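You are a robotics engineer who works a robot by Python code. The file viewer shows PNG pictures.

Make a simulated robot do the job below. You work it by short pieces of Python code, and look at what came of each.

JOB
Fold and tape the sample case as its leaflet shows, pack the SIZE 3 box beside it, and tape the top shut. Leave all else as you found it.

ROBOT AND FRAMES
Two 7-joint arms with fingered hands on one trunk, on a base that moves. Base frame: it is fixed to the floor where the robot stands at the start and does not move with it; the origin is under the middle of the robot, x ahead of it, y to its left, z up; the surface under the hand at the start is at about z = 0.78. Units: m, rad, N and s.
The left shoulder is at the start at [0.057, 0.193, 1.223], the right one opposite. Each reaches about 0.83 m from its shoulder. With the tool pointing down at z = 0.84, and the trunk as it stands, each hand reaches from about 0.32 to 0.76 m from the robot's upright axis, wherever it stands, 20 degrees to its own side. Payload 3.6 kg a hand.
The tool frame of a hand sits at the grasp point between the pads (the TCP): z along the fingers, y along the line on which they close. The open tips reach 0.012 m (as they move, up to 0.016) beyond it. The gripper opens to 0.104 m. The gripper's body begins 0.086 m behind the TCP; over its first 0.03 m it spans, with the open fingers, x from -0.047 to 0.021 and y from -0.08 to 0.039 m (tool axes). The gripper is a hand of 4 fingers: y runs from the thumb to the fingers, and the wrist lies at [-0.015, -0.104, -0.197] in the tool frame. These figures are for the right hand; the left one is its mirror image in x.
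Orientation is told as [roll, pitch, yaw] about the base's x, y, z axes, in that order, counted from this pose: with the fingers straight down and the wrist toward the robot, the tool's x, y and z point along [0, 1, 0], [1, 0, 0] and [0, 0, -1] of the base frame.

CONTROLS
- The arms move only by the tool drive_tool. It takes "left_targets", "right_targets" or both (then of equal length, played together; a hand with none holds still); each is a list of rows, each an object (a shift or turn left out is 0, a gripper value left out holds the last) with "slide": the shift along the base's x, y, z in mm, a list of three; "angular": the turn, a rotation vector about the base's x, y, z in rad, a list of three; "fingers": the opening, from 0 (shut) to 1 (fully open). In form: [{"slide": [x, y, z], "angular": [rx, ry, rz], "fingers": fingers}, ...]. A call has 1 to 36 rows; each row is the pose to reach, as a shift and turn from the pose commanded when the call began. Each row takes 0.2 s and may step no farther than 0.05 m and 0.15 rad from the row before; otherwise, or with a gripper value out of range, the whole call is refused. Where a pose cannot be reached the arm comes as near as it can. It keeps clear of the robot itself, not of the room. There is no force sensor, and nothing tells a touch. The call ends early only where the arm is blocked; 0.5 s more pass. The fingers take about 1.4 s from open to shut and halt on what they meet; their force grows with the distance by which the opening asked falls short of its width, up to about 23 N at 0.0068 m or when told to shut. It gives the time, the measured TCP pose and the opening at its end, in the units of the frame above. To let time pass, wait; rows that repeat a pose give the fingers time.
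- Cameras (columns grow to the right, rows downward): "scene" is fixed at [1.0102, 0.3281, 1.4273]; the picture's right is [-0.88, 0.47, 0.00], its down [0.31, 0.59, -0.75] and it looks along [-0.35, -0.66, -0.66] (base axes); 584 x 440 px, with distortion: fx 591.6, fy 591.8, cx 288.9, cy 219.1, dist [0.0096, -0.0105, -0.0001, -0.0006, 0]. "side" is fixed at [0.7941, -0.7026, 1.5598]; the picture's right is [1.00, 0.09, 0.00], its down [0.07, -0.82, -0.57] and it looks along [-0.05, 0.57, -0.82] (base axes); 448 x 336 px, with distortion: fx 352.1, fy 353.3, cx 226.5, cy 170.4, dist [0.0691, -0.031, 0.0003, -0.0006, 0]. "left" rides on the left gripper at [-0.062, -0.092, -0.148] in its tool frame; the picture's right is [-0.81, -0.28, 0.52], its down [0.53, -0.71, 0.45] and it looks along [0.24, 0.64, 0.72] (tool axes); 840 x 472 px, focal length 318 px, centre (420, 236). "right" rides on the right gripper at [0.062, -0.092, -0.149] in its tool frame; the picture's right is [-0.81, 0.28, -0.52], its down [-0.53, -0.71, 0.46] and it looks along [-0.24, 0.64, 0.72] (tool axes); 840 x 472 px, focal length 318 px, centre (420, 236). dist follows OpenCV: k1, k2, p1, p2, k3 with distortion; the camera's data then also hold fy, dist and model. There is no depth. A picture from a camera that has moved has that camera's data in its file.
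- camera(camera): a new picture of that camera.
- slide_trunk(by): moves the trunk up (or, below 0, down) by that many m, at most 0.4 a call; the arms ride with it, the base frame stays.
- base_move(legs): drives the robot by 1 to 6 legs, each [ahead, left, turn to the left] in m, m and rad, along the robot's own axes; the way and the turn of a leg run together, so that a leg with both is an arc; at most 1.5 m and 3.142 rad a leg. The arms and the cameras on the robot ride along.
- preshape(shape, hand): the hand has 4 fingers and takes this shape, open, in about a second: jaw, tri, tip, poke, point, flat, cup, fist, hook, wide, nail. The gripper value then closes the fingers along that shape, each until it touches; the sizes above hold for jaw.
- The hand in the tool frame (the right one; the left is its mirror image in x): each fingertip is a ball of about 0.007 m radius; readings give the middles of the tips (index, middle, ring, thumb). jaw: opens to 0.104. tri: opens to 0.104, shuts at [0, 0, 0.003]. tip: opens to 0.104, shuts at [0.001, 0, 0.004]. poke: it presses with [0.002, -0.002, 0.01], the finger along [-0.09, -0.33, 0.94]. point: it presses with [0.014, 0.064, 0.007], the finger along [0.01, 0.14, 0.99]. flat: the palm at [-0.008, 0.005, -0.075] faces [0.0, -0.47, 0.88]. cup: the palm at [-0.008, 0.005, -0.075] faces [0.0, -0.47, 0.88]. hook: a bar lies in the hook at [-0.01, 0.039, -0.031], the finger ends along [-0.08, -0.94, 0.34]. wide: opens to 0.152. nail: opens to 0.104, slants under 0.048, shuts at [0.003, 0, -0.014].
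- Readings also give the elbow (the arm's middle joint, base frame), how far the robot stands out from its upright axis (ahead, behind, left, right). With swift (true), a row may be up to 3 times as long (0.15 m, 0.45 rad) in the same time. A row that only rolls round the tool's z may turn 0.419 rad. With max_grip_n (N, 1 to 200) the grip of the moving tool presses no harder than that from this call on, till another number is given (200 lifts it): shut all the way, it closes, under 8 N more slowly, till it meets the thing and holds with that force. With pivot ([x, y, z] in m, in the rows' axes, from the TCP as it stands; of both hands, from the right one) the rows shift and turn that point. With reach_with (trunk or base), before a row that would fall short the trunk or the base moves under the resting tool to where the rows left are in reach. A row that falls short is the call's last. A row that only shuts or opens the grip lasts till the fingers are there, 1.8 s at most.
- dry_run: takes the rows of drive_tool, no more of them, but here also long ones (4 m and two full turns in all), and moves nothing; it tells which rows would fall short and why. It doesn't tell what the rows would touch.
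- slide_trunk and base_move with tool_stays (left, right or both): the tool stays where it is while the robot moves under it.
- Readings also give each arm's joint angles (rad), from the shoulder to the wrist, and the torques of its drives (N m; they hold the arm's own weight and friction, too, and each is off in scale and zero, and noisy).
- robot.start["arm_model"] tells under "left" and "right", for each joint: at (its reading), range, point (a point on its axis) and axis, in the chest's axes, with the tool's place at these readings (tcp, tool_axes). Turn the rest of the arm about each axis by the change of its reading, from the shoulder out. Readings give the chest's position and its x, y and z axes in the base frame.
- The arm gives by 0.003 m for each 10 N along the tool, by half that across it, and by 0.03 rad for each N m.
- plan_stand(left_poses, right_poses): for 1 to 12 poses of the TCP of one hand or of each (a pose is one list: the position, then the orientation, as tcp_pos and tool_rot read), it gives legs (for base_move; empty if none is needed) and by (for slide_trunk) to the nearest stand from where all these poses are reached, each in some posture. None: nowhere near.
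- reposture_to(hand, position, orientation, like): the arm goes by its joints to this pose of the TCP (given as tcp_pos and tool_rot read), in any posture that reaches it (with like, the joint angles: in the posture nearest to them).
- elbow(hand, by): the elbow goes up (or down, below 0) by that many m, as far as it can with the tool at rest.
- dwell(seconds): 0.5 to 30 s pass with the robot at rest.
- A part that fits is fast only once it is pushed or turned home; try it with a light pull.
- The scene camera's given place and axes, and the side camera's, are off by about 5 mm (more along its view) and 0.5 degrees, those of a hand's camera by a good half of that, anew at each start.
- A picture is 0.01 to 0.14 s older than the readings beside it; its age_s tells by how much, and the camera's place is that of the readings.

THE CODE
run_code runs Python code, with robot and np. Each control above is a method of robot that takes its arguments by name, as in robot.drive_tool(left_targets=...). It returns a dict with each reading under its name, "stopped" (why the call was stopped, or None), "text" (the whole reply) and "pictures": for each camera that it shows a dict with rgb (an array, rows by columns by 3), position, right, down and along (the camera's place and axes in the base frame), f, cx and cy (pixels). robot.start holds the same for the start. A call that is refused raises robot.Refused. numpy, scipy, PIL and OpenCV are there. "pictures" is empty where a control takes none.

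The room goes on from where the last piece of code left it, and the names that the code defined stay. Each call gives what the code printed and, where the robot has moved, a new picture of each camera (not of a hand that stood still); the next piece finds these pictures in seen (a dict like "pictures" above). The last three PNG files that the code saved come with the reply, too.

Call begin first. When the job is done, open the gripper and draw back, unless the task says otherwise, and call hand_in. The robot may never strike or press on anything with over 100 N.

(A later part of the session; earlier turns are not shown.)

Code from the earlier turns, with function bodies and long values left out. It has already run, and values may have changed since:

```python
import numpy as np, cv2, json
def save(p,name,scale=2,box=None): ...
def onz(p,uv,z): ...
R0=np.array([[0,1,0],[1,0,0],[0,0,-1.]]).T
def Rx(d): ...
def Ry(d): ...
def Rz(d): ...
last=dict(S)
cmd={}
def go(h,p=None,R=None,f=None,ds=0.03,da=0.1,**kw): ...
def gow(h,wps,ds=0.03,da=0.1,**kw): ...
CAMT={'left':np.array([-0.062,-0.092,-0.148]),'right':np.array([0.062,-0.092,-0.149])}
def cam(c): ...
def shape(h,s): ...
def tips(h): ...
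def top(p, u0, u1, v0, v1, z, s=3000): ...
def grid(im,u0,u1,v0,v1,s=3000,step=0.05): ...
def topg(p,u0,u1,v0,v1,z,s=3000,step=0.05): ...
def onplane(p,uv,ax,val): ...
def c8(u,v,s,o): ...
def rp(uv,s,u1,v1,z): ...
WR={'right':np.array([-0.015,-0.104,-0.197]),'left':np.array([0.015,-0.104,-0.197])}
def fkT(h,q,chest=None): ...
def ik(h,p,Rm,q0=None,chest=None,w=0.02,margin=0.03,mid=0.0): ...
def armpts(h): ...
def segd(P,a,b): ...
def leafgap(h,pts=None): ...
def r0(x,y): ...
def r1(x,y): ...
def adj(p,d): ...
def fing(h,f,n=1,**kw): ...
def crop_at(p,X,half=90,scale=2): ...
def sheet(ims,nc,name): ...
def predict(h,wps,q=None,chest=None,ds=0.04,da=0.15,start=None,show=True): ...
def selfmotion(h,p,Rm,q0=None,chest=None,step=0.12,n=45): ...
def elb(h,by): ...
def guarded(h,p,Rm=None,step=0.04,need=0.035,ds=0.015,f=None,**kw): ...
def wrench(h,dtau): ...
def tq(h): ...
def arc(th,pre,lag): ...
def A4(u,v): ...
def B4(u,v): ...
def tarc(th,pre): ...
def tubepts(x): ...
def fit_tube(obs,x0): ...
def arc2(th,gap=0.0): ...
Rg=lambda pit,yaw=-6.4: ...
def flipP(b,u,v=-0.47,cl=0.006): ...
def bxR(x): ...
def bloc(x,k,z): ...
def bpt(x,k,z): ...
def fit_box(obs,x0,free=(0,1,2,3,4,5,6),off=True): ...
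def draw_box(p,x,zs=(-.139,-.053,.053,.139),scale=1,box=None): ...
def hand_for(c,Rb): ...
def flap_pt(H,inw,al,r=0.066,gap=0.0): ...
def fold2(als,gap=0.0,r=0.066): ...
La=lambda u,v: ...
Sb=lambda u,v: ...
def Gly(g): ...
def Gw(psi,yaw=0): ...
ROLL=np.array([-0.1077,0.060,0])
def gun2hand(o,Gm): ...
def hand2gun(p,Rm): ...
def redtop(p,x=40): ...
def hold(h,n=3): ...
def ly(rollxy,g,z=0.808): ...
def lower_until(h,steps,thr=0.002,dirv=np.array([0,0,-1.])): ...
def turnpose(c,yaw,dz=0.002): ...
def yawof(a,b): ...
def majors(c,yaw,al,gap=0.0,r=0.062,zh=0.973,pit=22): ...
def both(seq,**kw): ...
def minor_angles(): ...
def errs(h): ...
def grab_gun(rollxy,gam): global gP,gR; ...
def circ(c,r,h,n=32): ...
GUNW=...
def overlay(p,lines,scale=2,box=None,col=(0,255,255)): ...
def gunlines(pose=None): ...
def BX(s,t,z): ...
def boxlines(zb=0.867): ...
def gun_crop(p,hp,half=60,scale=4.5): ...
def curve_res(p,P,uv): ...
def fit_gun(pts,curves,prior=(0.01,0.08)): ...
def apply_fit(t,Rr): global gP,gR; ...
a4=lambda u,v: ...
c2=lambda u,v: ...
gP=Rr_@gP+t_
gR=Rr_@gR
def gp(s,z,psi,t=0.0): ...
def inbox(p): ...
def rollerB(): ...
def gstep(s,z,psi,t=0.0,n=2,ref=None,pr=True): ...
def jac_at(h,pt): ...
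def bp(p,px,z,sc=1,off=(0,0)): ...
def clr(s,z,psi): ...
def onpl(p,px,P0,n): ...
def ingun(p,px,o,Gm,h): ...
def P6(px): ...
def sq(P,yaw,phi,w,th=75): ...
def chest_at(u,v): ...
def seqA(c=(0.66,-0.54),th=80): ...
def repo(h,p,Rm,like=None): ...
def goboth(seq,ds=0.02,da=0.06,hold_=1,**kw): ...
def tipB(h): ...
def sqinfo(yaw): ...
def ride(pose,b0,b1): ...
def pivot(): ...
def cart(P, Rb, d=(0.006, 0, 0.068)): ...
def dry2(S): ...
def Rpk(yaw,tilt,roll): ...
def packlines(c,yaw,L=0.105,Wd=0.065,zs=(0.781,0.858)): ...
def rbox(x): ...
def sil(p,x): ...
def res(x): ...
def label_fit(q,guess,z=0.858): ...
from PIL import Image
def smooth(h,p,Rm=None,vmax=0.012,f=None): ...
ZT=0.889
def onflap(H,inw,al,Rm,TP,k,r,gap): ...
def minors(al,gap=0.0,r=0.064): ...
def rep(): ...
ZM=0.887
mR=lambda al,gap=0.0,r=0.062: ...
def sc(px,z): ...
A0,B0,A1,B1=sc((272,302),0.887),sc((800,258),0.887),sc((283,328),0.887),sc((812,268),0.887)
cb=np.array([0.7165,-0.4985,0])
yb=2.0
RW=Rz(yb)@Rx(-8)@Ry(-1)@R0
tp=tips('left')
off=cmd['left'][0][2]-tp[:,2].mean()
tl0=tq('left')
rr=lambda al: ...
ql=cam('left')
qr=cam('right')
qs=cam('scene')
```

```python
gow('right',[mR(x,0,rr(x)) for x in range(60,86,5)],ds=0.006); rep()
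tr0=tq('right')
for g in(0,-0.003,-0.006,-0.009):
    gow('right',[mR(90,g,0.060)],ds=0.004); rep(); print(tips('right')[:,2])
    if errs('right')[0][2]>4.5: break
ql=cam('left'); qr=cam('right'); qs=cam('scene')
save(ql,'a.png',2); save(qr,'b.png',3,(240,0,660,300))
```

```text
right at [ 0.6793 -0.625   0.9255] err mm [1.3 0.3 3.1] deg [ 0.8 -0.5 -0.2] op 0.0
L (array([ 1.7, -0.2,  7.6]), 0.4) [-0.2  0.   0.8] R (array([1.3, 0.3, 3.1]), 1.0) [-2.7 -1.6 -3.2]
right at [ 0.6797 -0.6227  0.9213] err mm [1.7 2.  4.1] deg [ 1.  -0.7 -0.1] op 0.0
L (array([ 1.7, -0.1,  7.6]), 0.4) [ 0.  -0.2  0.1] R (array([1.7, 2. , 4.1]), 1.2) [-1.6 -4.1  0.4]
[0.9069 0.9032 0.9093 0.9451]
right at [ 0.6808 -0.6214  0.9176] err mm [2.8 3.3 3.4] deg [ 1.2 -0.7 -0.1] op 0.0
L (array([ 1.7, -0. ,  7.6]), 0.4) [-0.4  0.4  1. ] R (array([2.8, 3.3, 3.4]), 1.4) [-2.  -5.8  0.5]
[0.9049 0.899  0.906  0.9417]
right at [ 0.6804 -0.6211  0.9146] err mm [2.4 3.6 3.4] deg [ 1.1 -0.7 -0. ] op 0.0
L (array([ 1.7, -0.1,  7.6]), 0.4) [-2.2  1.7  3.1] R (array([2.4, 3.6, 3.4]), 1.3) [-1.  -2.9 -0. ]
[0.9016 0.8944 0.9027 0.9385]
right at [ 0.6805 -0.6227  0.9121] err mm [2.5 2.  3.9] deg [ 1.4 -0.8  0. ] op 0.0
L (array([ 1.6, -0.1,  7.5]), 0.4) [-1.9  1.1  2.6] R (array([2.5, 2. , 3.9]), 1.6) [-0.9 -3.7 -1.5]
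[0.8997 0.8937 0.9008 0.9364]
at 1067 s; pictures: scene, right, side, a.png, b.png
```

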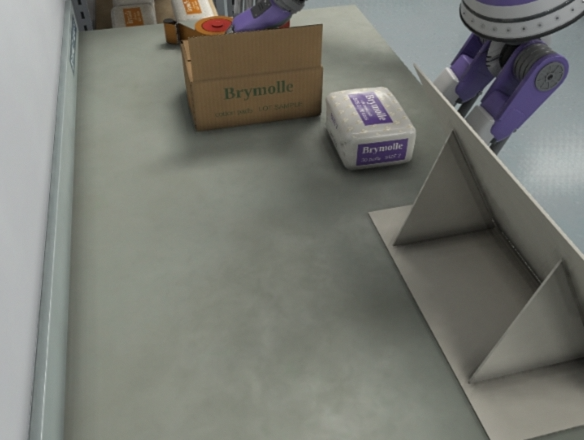

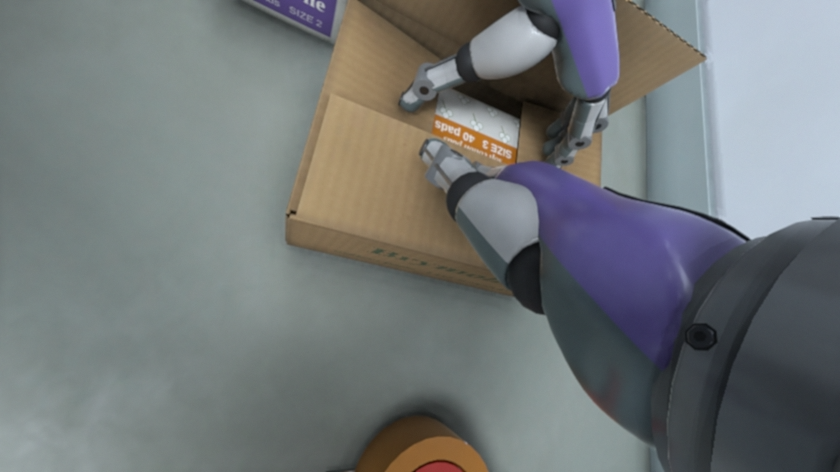

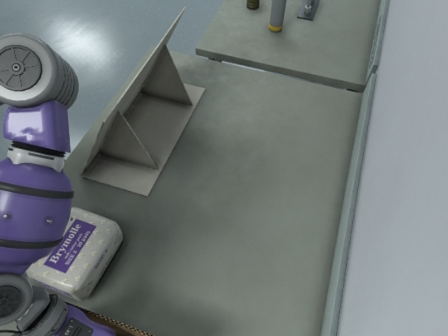

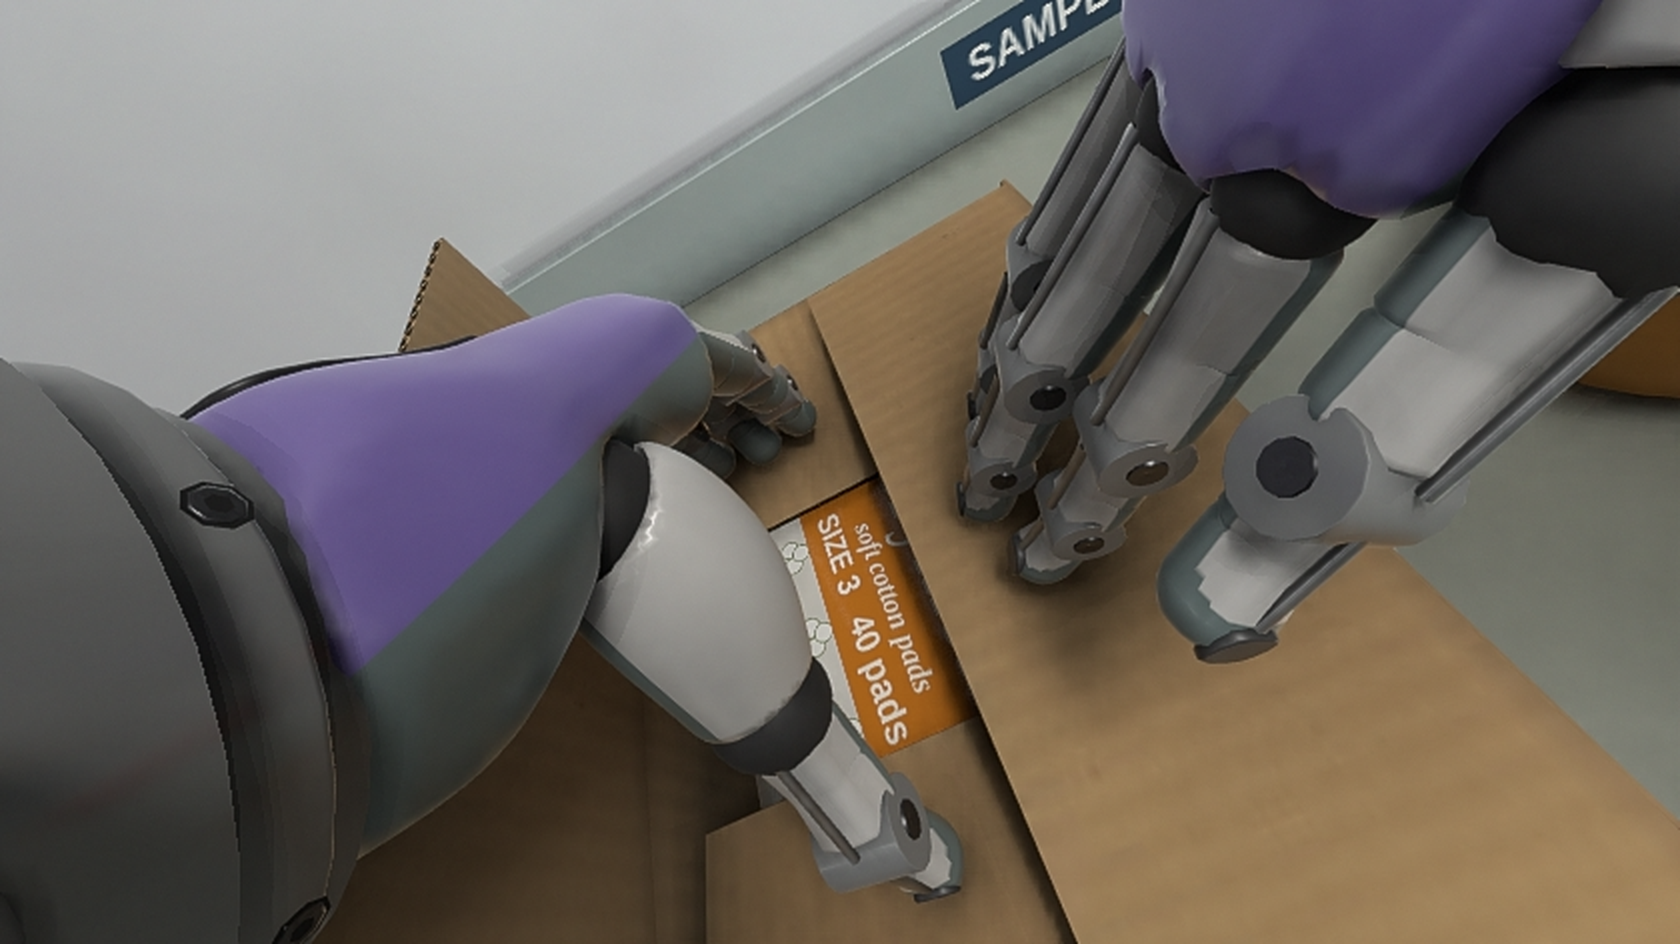

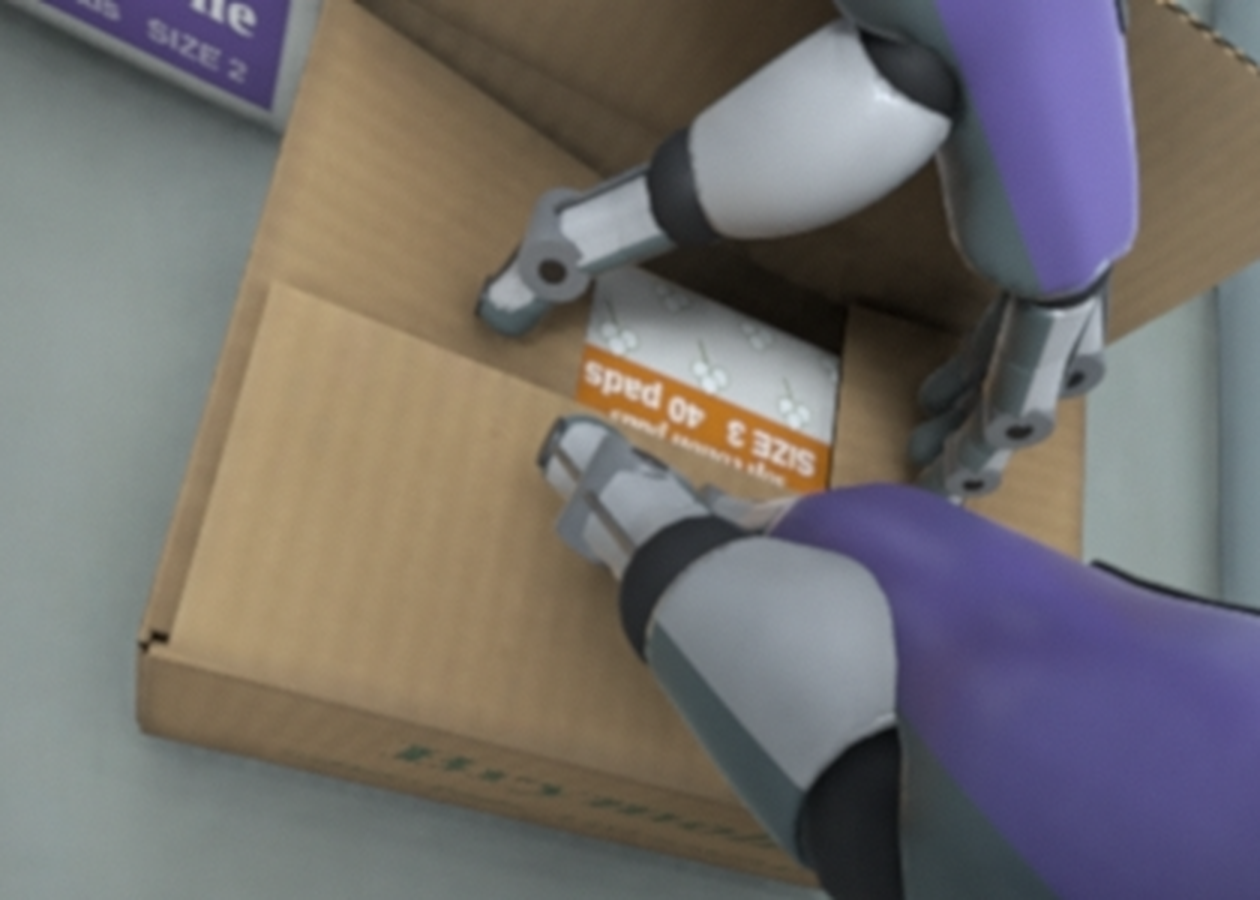

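```python
go('left',BX(-0.001,0.024,0.91),RW,ds=0.008)
go('left',BX(0,0.03,1.04),RW,ds=0.025); print('right',errs('right'),tips('right')[:,2])
fing('left',0,n=1)
mL=lambda al,gap=0.0,r=0.062: majors(cb,yb,al,gap=gap,r=r,zh=ZM)[0]
aL=mL(-3,0.014,0.073)
predict('left',[(aL[0]+[0,0.0,0.10],aL[1]),aL,mL(90)])
go('left',aL[0]+[0,0.0,0.10],aL[1]); shape('left','flat'); fing('left',0)
print(tips('left'),np.array(last['left_fingertips']),leafgap('left'))
ql=cam('left'); qr=cam('right'); qs=cam('scene')
CL=cart(np.array([cb[0],cb[1],0.85]),Rz(yb)@Ry(-180),(0,0,0.069))
Image.fromarray(overlay(ql,CL,2)).save('a.png'); save(qr,'b.png',3,(240,0,720,300))
```

```text
left at [ 0.7152 -0.4746  0.9099] err mm [ 0.5 -0.  -0.1] deg [0.  0.1 0.2] op 0.1246
left at [ 0.7148 -0.4683  1.0401] err mm [-0.6  0.3  0.1] deg [-0.1  0.   0.2] op 0.1246
right (array([1.3, 2. , 4. ]), 1.9) [0.9002 0.892  0.9014 0.9368]
left [ 0.666  -0.2881  1.0803] err 0.000 q [ 2.57  1.05 -2.14  1.86  1.98 -1.25 -0.53] el [ 0.44 -0.09  1.32] wr [ 0.67 -0.26  1.3 ] leaf [0.226 0.211 0.155 0.236]
left [ 0.666  -0.2881  0.9803] err 0.000 q [ 2.39  1.04 -2.22  1.89  1.84 -1.02 -0.52] el [ 0.45 -0.09  1.29] wr [ 0.67 -0.26  1.2 ] leaf [0.2   0.148 0.145 0.168]
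left [ 0.6691 -0.3768  0.9176] err 0.000 q [ 2.23  0.77 -2.24  1.88  1.7  -0.81 -0.24] el [ 0.52 -0.15  1.28] wr [ 0.68 -0.35  1.14] leaf [0.173 0.147 0.169 0.184]
left at [ 0.6661 -0.2886  1.0812] err mm [ 0.2 -0.5  0.9] deg [ 0.1 -0.1  0.1] op 0.0001
[[ 0.6876 -0.385   1.0651]
 [ 0.7122 -0.3853  1.0576]
 [ 0.7306 -0.3707  1.0654]
 [ 0.6509 -0.3692  1.1015]] [[-0.0123  0.0959 -0.0238]
 [ 0.0107  0.1068 -0.02  ]
 [ 0.033   0.097  -0.0244]
 [-0.0412  0.0568 -0.0473]] [0.224 0.205 0.155 0.235]
at 1080 s; pictures: scene, left, side, a.png, b.png
```

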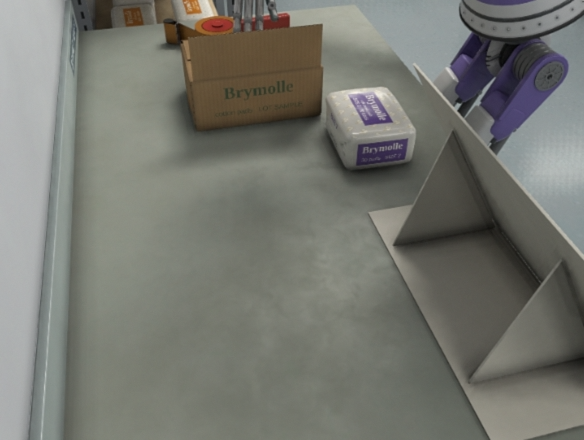

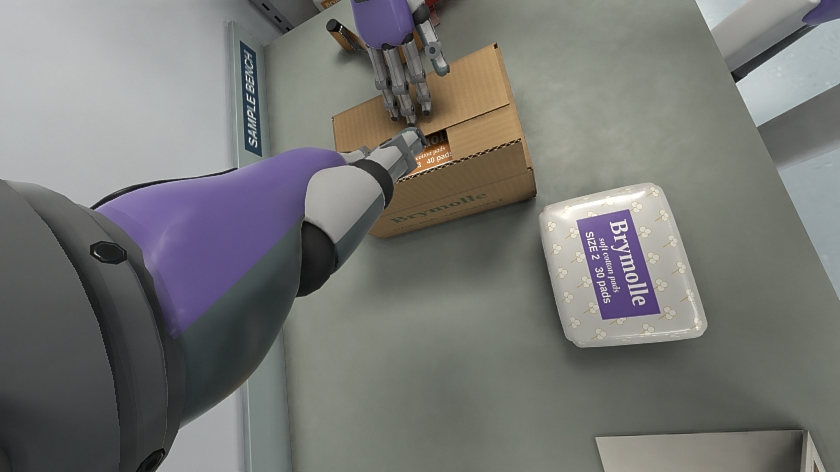

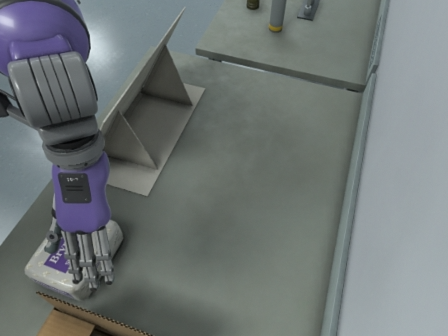

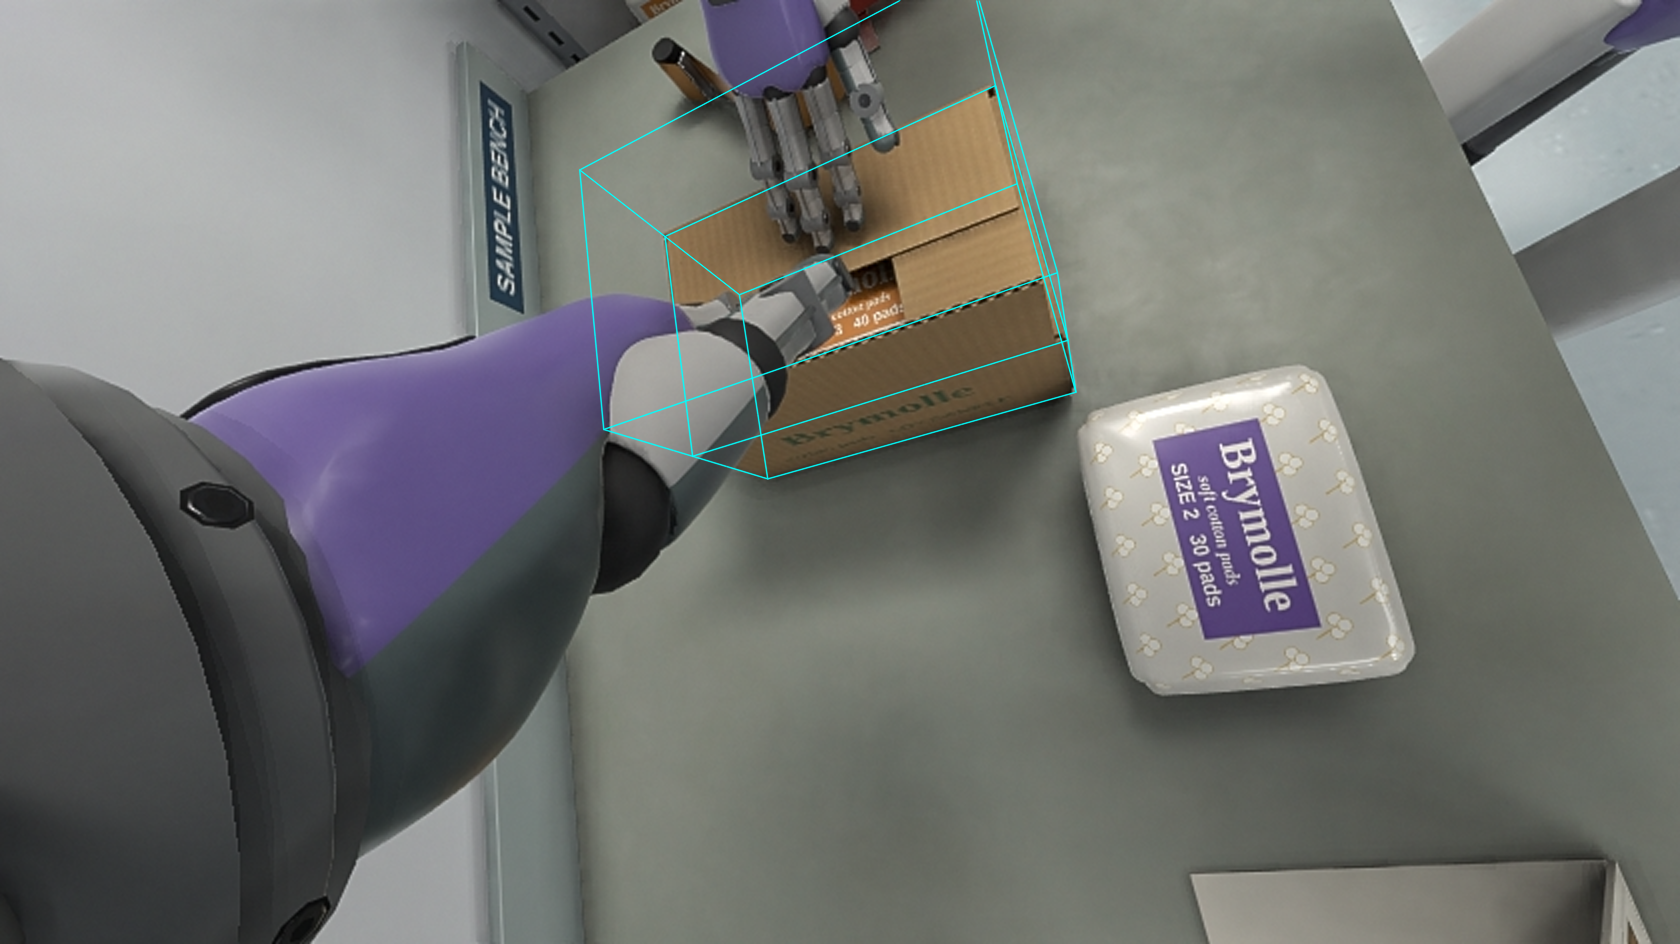

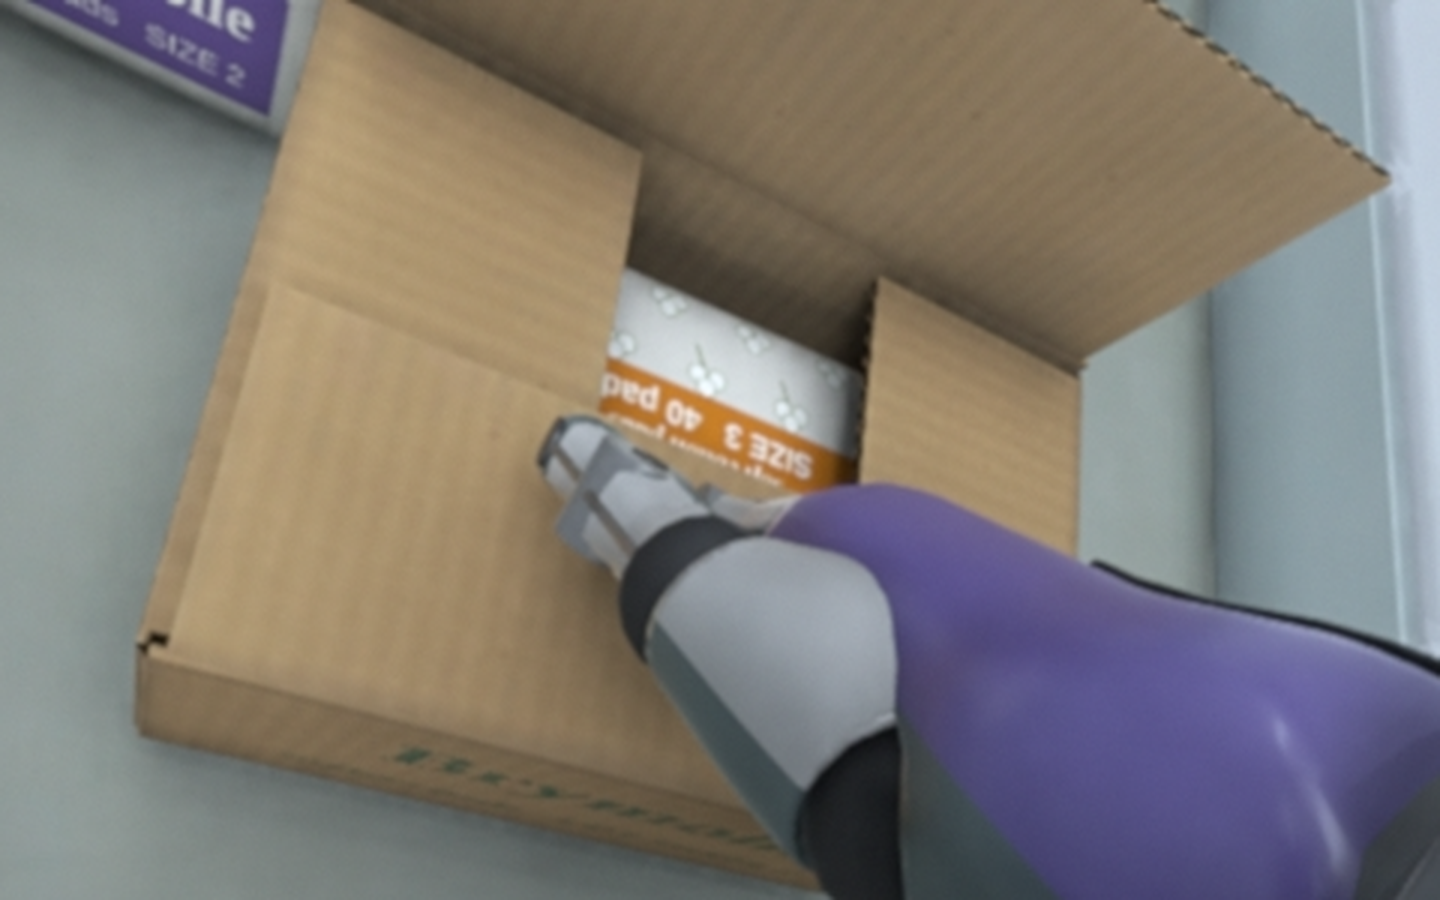

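```python
def boxshift(q0,q1,box=(185,72,322,128)):
    g=lambda q: cv2.cvtColor(q['rgb'],cv2.COLOR_RGB2GRAY).astype(np.float32)
    a,b=g(q0),g(q1); out=[]
    for x0,y0,x1,y1 in[(214,84,245,118),(268,82,300,115)]:
        t=cv2.resize(a[y0:y1,x0:x1],None,fx=4,fy=4,interpolation=cv2.INTER_CUBIC); s=cv2.resize(b[y0-14:y1+14,x0-14:x1+14],None,fx=4,fy=4,interpolation=cv2.INTER_CUBIC)
        m=cv2.matchTemplate(s,t,cv2.TM_CCOEFF_NORMED); _,v,_,loc=cv2.minMaxLoc(m); d=np.array(loc)/4-14; c=np.array([(x0+x1)/2,(y0+y1)/2])
        out.append(((onz(q1,c+d,0.83)-onz(q0,c,0.83))[:2]*1000).round(1).tolist()+[round(v,2)])
    return out
qs0=cam('scene')
go('left',aL[0],aL[1],ds=0.02); tl0=tq('left'); tr0=tq('right')
gow('left',[mL(x,0,rr(x)) for x in range(-3,16,3)],ds=0.006); rep(); print(boxshift(qs0,cam('scene')))
gow('left',[mL(x,0,rr(x)) for x in range(18,28,3)],ds=0.006); rep(); print(boxshift(qs0,cam('scene')))
ql=cam('left'); qr=cam('right'); qs=cam('scene')
Image.fromarray(overlay(ql,CL,2)).save('a.png'); save(qr,'b.png',3,(240,0,720,300))
```

```text
left at [ 0.6662 -0.2888  0.9806] err mm [ 0.2 -0.7  0.3] deg [ 0.1 -0.2  0. ] op 0.0001
left at [ 0.6673 -0.3253  0.9806] err mm [ 0.1 -0.3 -0.3] deg [ 0.2 -0.3  0.2] op 0.0959
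L (array([ 0.1, -0.3, -0.3]), 0.4) [ 0.6 -3.7 -0.8] R (array([1.5, 2.2, 3.6]), 1.8) [ 0.   0.1 -0.5]
[[0.0, 0.0, 0.99], [0.0, 0.0, 0.99]]
left at [ 0.6675 -0.3372  0.9762] err mm [-0.3  2.1 -0.2] deg [ 0.2 -0.1  0.6] op 0.0
L (array([-0.3,  2.1, -0.2]), 0.6) [ 2.1 -7.6 -2.6] R (array([1.5, 2.3, 3.6]), 1.8) [-0.5  0.5 -0.3]
[[0.8, -1.1, 0.97], [0.8, -1.1, 0.98]]
at 1086 s; pictures: scene, left, side, a.png, b.png
```

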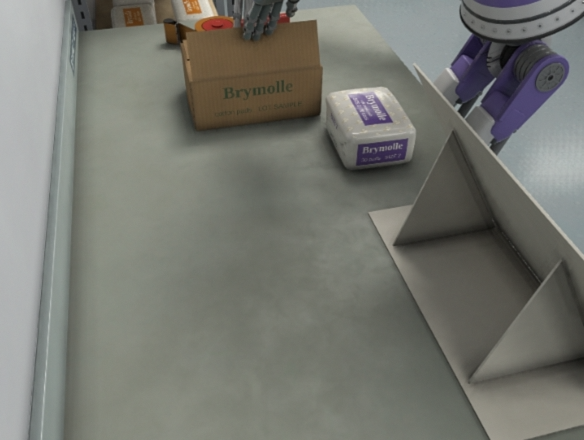

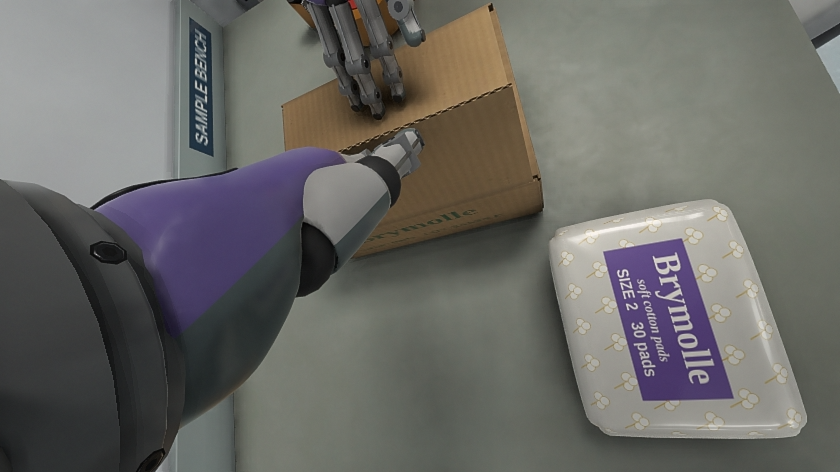

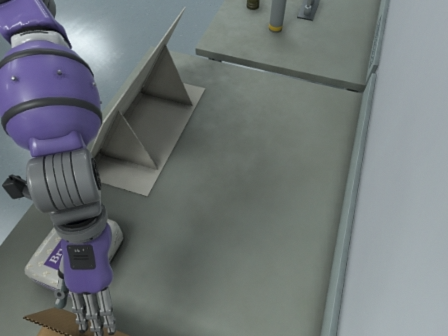

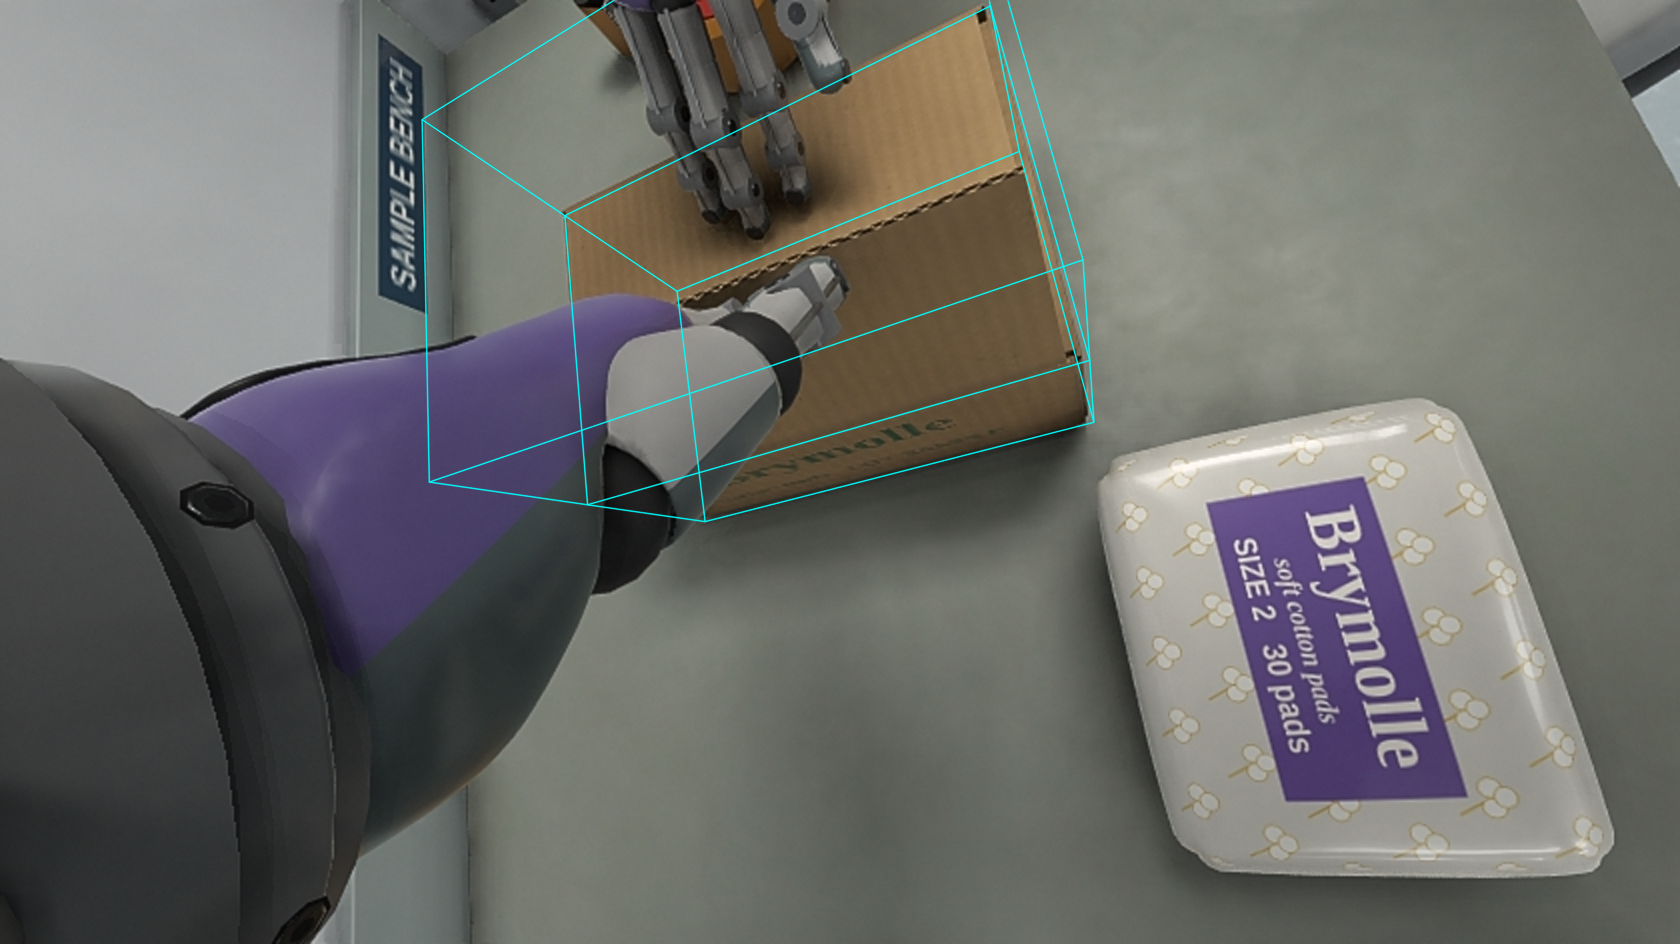

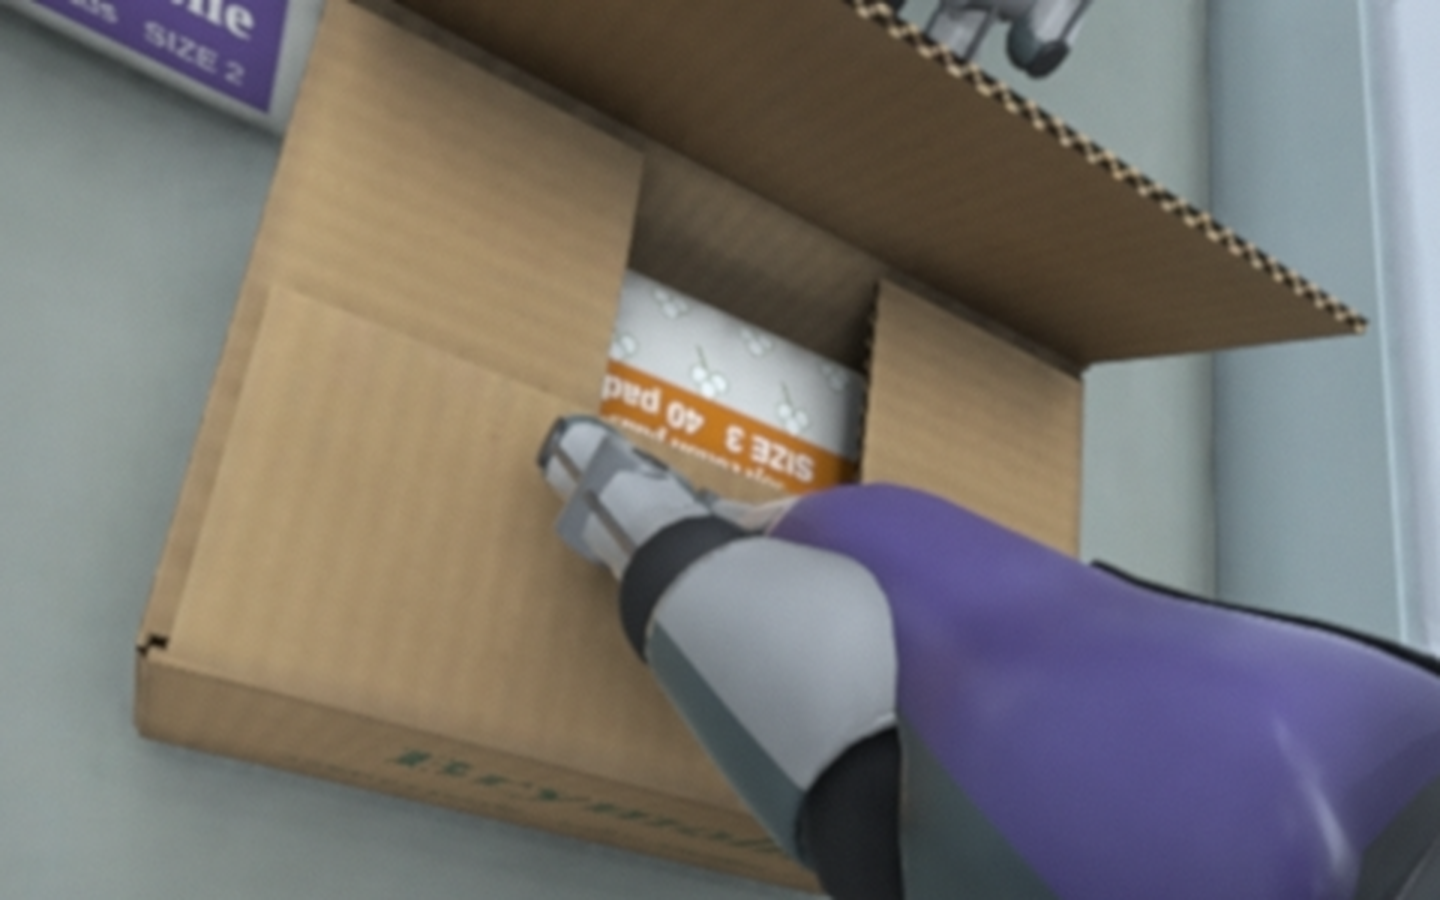

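```python
gow('left',[mL(x,0,rr(x)) for x in range(30,46,5)],ds=0.006); rep(); print(boxshift(qs0,cam('scene')))
gow('left',[mL(x,0,rr(x)) for x in range(50,76,5)],ds=0.006); rep(); print(boxshift(qs0,cam('scene')))
gow('left',[mL(x,0,rr(x)) for x in range(80,91,5)],ds=0.005); rep()
gow('left',[mL(90,-0.006,0.06)],ds=0.004); rep(); print(tips('left')[:,2],tips('right')[:,2])
ql=cam('left'); qr=cam('right'); qs=cam('scene')
Image.fromarray(overlay(ql,CL,2)).save('a.png'); save(qr,'b.png',3,(240,0,720,300)); save(qs,'c.png',4,(120,0,380,150))
```

```text
left at [ 0.67   -0.355   0.9633] err mm [1.7 0.8 1.1] deg [-0.1 -0.3  0.7] op 0.0
L (array([1.7, 0.8, 1.1]), 0.7) [ 0.3 -4.1 -1.7] R (array([2.2, 1.6, 4.4]), 1.9) [ 0.7  3.  -1.2]
[[1.1, -2.2, 0.97], [1.2, -1.2, 0.98]]
left at [ 0.6701 -0.3741  0.9362] err mm [ 1.2 -2.2  3. ] deg [-1.  -0.6  0.3] op 0.0
L (array([ 1.2, -2.2,  3. ]), 1.2) [-2.2  3.9 -1.3] R (array([1.9, 1. , 4.4]), 1.8) [-0.8  2.6  0.6]
[[1.1, -2.2, 0.97], [1.2, -1.2, 0.99]]
left at [ 0.6711 -0.3782  0.922 ] err mm [ 2.1 -3.3  4.4] deg [-1.2 -0.8  0. ] op 0.0
L (array([ 2.1, -3.3,  4.4]), 1.4) [-2.9  5.5 -2.4] R (array([2.1, 1.7, 4.3]), 1.7) [ 0.4  2.  -0.5]
left at [ 0.6722 -0.3789  0.9155] err mm [ 3.2 -4.1  3.9] deg [-1.2 -0.8 -0. ] op 0.0
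L (array([ 3.2, -4.1,  3.9]), 1.4) [-2.6  6.5 -0.8] R (array([2.1, 1.7, 4.6]), 1.9) [-0.3  1.2 -0.7]
[0.9028 0.8959 0.9044 0.94  ] [0.8996 0.8942 0.902  0.9373]
at 1092 s; pictures: scene, left, side, a.png, b.png, c.png
```

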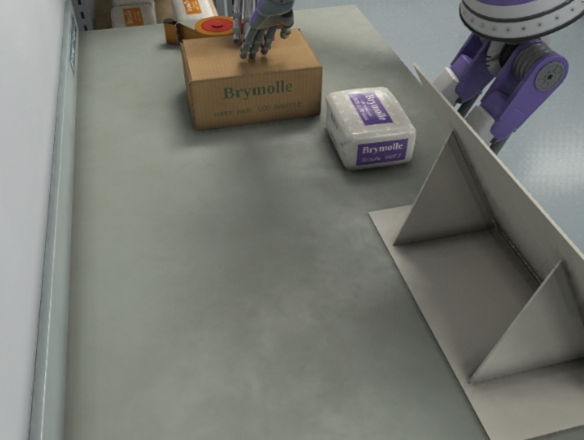

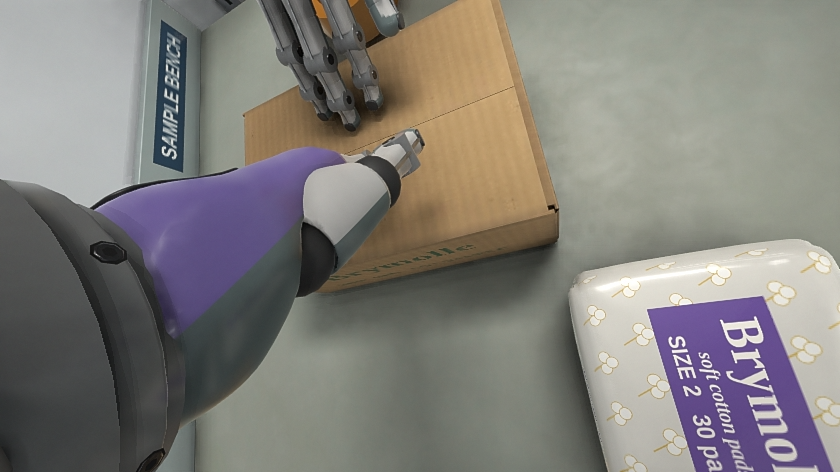

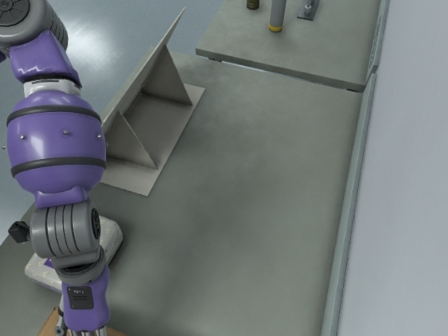

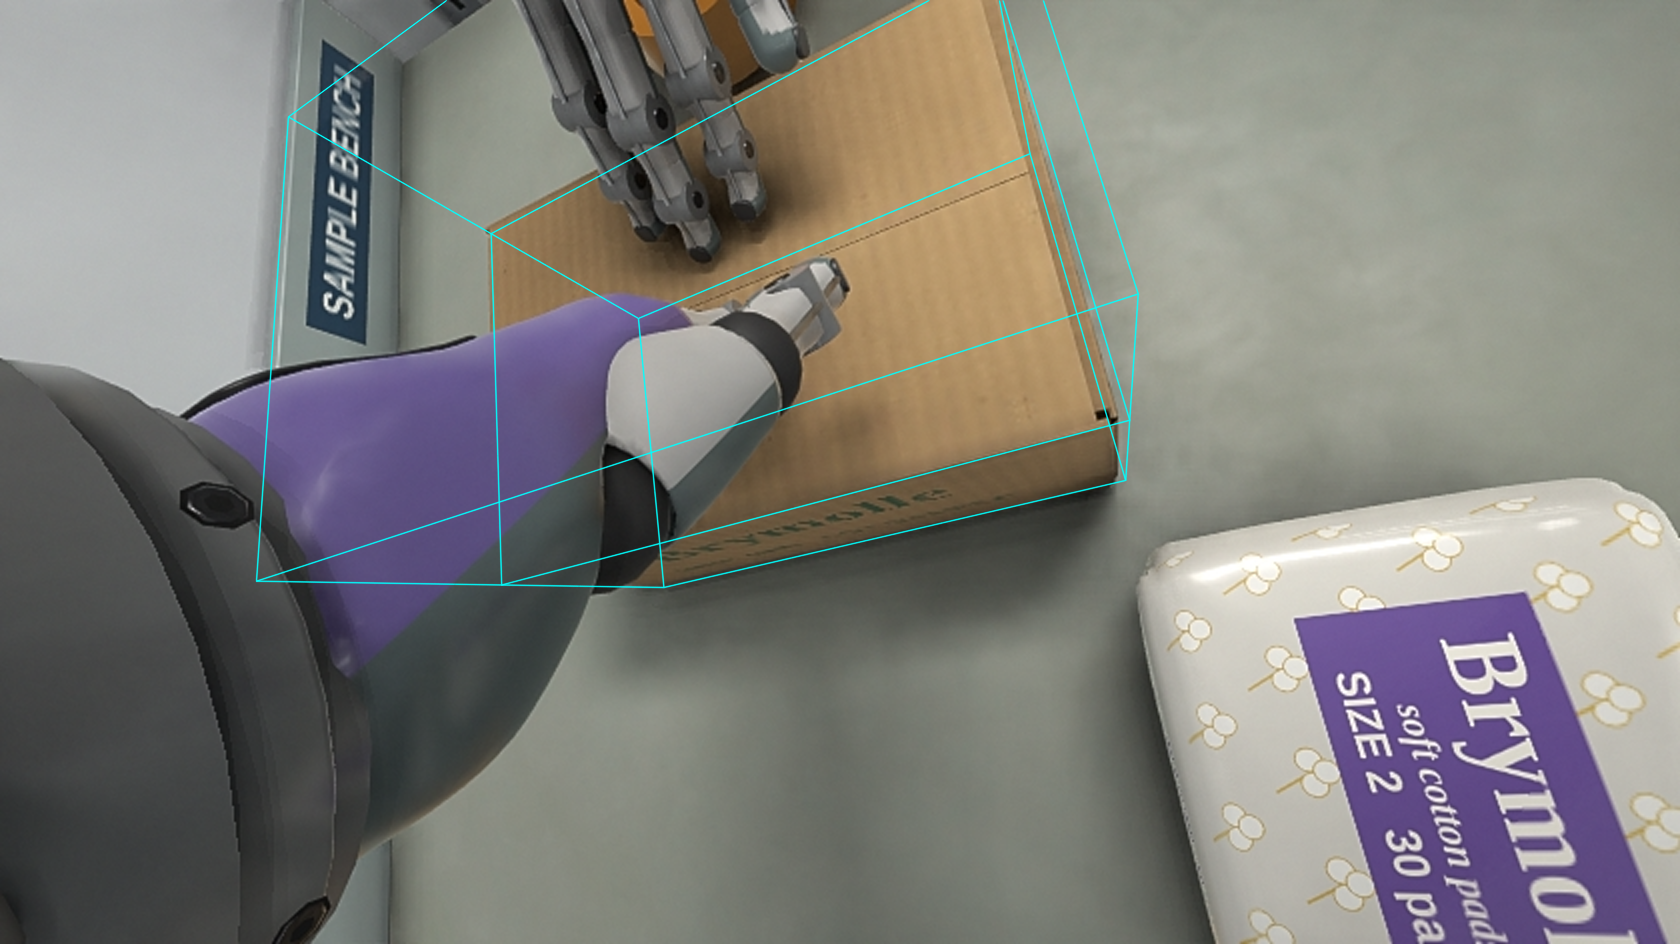

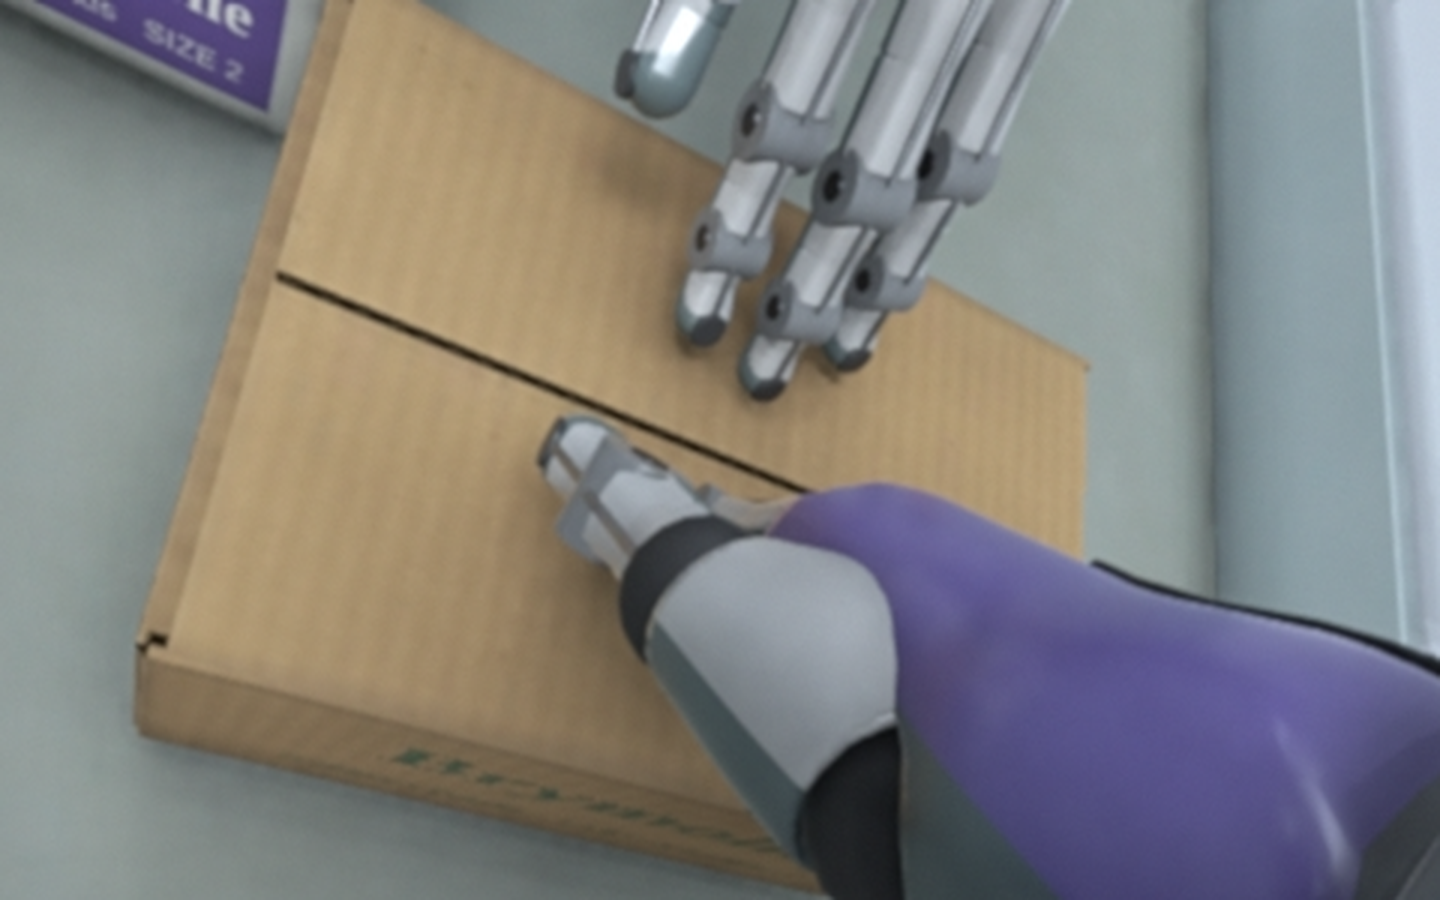

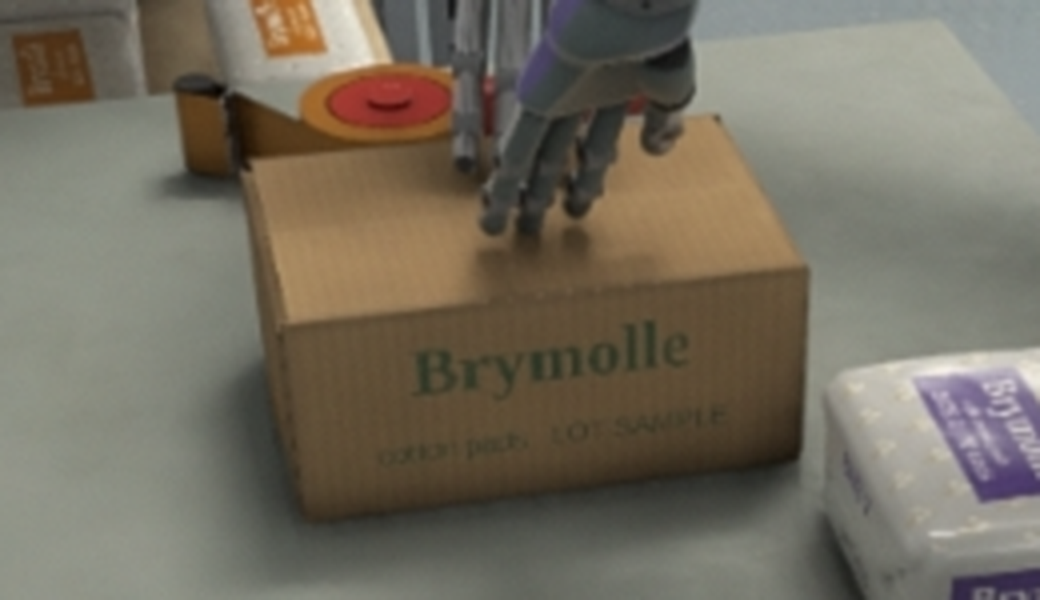

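```python
print('ROLL',ROLL,'gP',gP.round(4)); print(gR.round(3)); 
for P in GUNW: print(np.round(P.min(0),3),np.round(P.max(0),3),len(P))
for s,z,psi in[(0.1325,ZT-0.054,10),(0.1325,ZT-0.054,0),(0.125,ZT+0.007,10),(0,ZT+0.007,35),(-0.125,ZT+0.007,57),(-0.1355,ZT-0.055,57),(-0.1355,ZT-0.055,50),(-0.141,ZT-0.056,45),(-0.141,ZT-0.06,40)]:
    p,Rm=gp(s,z,psi); G=np.vstack(gunlines((p,Rm)))
    print(s,round(z,3),psi,'tcp',p.round(3),'wr',(p+Rm@WR['right']).round(3),'cam',(p+Rm@CAMT['right']).round(3),'gun u',G[:,0].min().round(3),G[:,0].max().round(3),'z',G[:,2].min().round(3),G[:,2].max().round(3))
import matplotlib
```

```text
ROLL [-0.1077  0.06    0.    ] gP [-0.1106  0.0595 -0.0049]
[[-0.863  0.5   -0.068]
 [ 0.498  0.866  0.039]
 [ 0.078 -0.    -0.997]]
[-0.012 -0.012  0.026] [0.012 0.012 0.026] 33
[-0.012 -0.012 -0.026] [ 0.012  0.012 -0.026] 33
[-0.163  0.005  0.024] [-0.053  0.115  0.024] 33
[-0.163  0.005 -0.024] [-0.053  0.115 -0.024] 33
[-0.013  0.027 -0.026] [-0.013  0.027  0.026] 2
[-0.292  0.026  0.017] [-0.167  0.048  0.017] 5
[-0.292  0.026 -0.017] [-0.167  0.048 -0.017] 5
0.1325 0.835 10 tcp [ 0.888 -0.488  0.954] wr [ 0.787 -0.686  0.961] cam [ 0.824 -0.643  1.033] gun u 0.823 0.945 z 0.823 1.131
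0.1325 0.835 0 tcp [ 0.908 -0.487  0.946] wr [ 0.81  -0.686  0.971] cam [ 0.859 -0.642  1.035] gun u 0.836 0.965 z 0.823 1.127
0.125 0.896 10 tcp [ 0.881 -0.488  1.015] wr [ 0.779 -0.687  1.022] cam [ 0.817 -0.644  1.094] gun u 0.816 0.938 z 0.884 1.192
0 0.896 35 tcp [ 0.702 -0.494  1.021] wr [ 0.608 -0.693  0.981] cam [ 0.611 -0.651  1.063] gun u 0.57 0.76 z 0.884 1.163
-0.125 0.896 57 tcp [ 0.531 -0.5    1.006] wr [ 0.459 -0.698  0.932] cam [ 0.432 -0.657  1.009] gun u 0.36 0.604 z 0.884 1.095
-0.1355 0.834 57 tcp [ 0.521 -0.5    0.944] wr [ 0.449 -0.698  0.87 ] cam [ 0.421 -0.657  0.947] gun u 0.35 0.594 z 0.822 1.033
-0.1355 0.834 50 tcp [ 0.534 -0.5    0.951] wr [ 0.454 -0.698  0.887] cam [ 0.436 -0.657  0.966] gun u 0.374 0.594 z 0.822 1.058
-0.141 0.833 45 tcp [ 0.539 -0.5    0.953] wr [ 0.454 -0.698  0.897] cam [ 0.443 -0.657  0.978] gun u 0.387 0.598 z 0.821 1.073
-0.141 0.829 40 tcp [ 0.55  -0.499  0.952] wr [ 0.46  -0.698  0.904] cam [ 0.456 -0.656  0.985] gun u 0.407 0.608 z 0.817 1.084
Traceback (most recent call last):
  File "code189", line 6, in <module>
    import matplotlib
ModuleNotFoundError: No module named 'matplotlib'
at 1092 s; pictures: none, as the robot has not moved
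```

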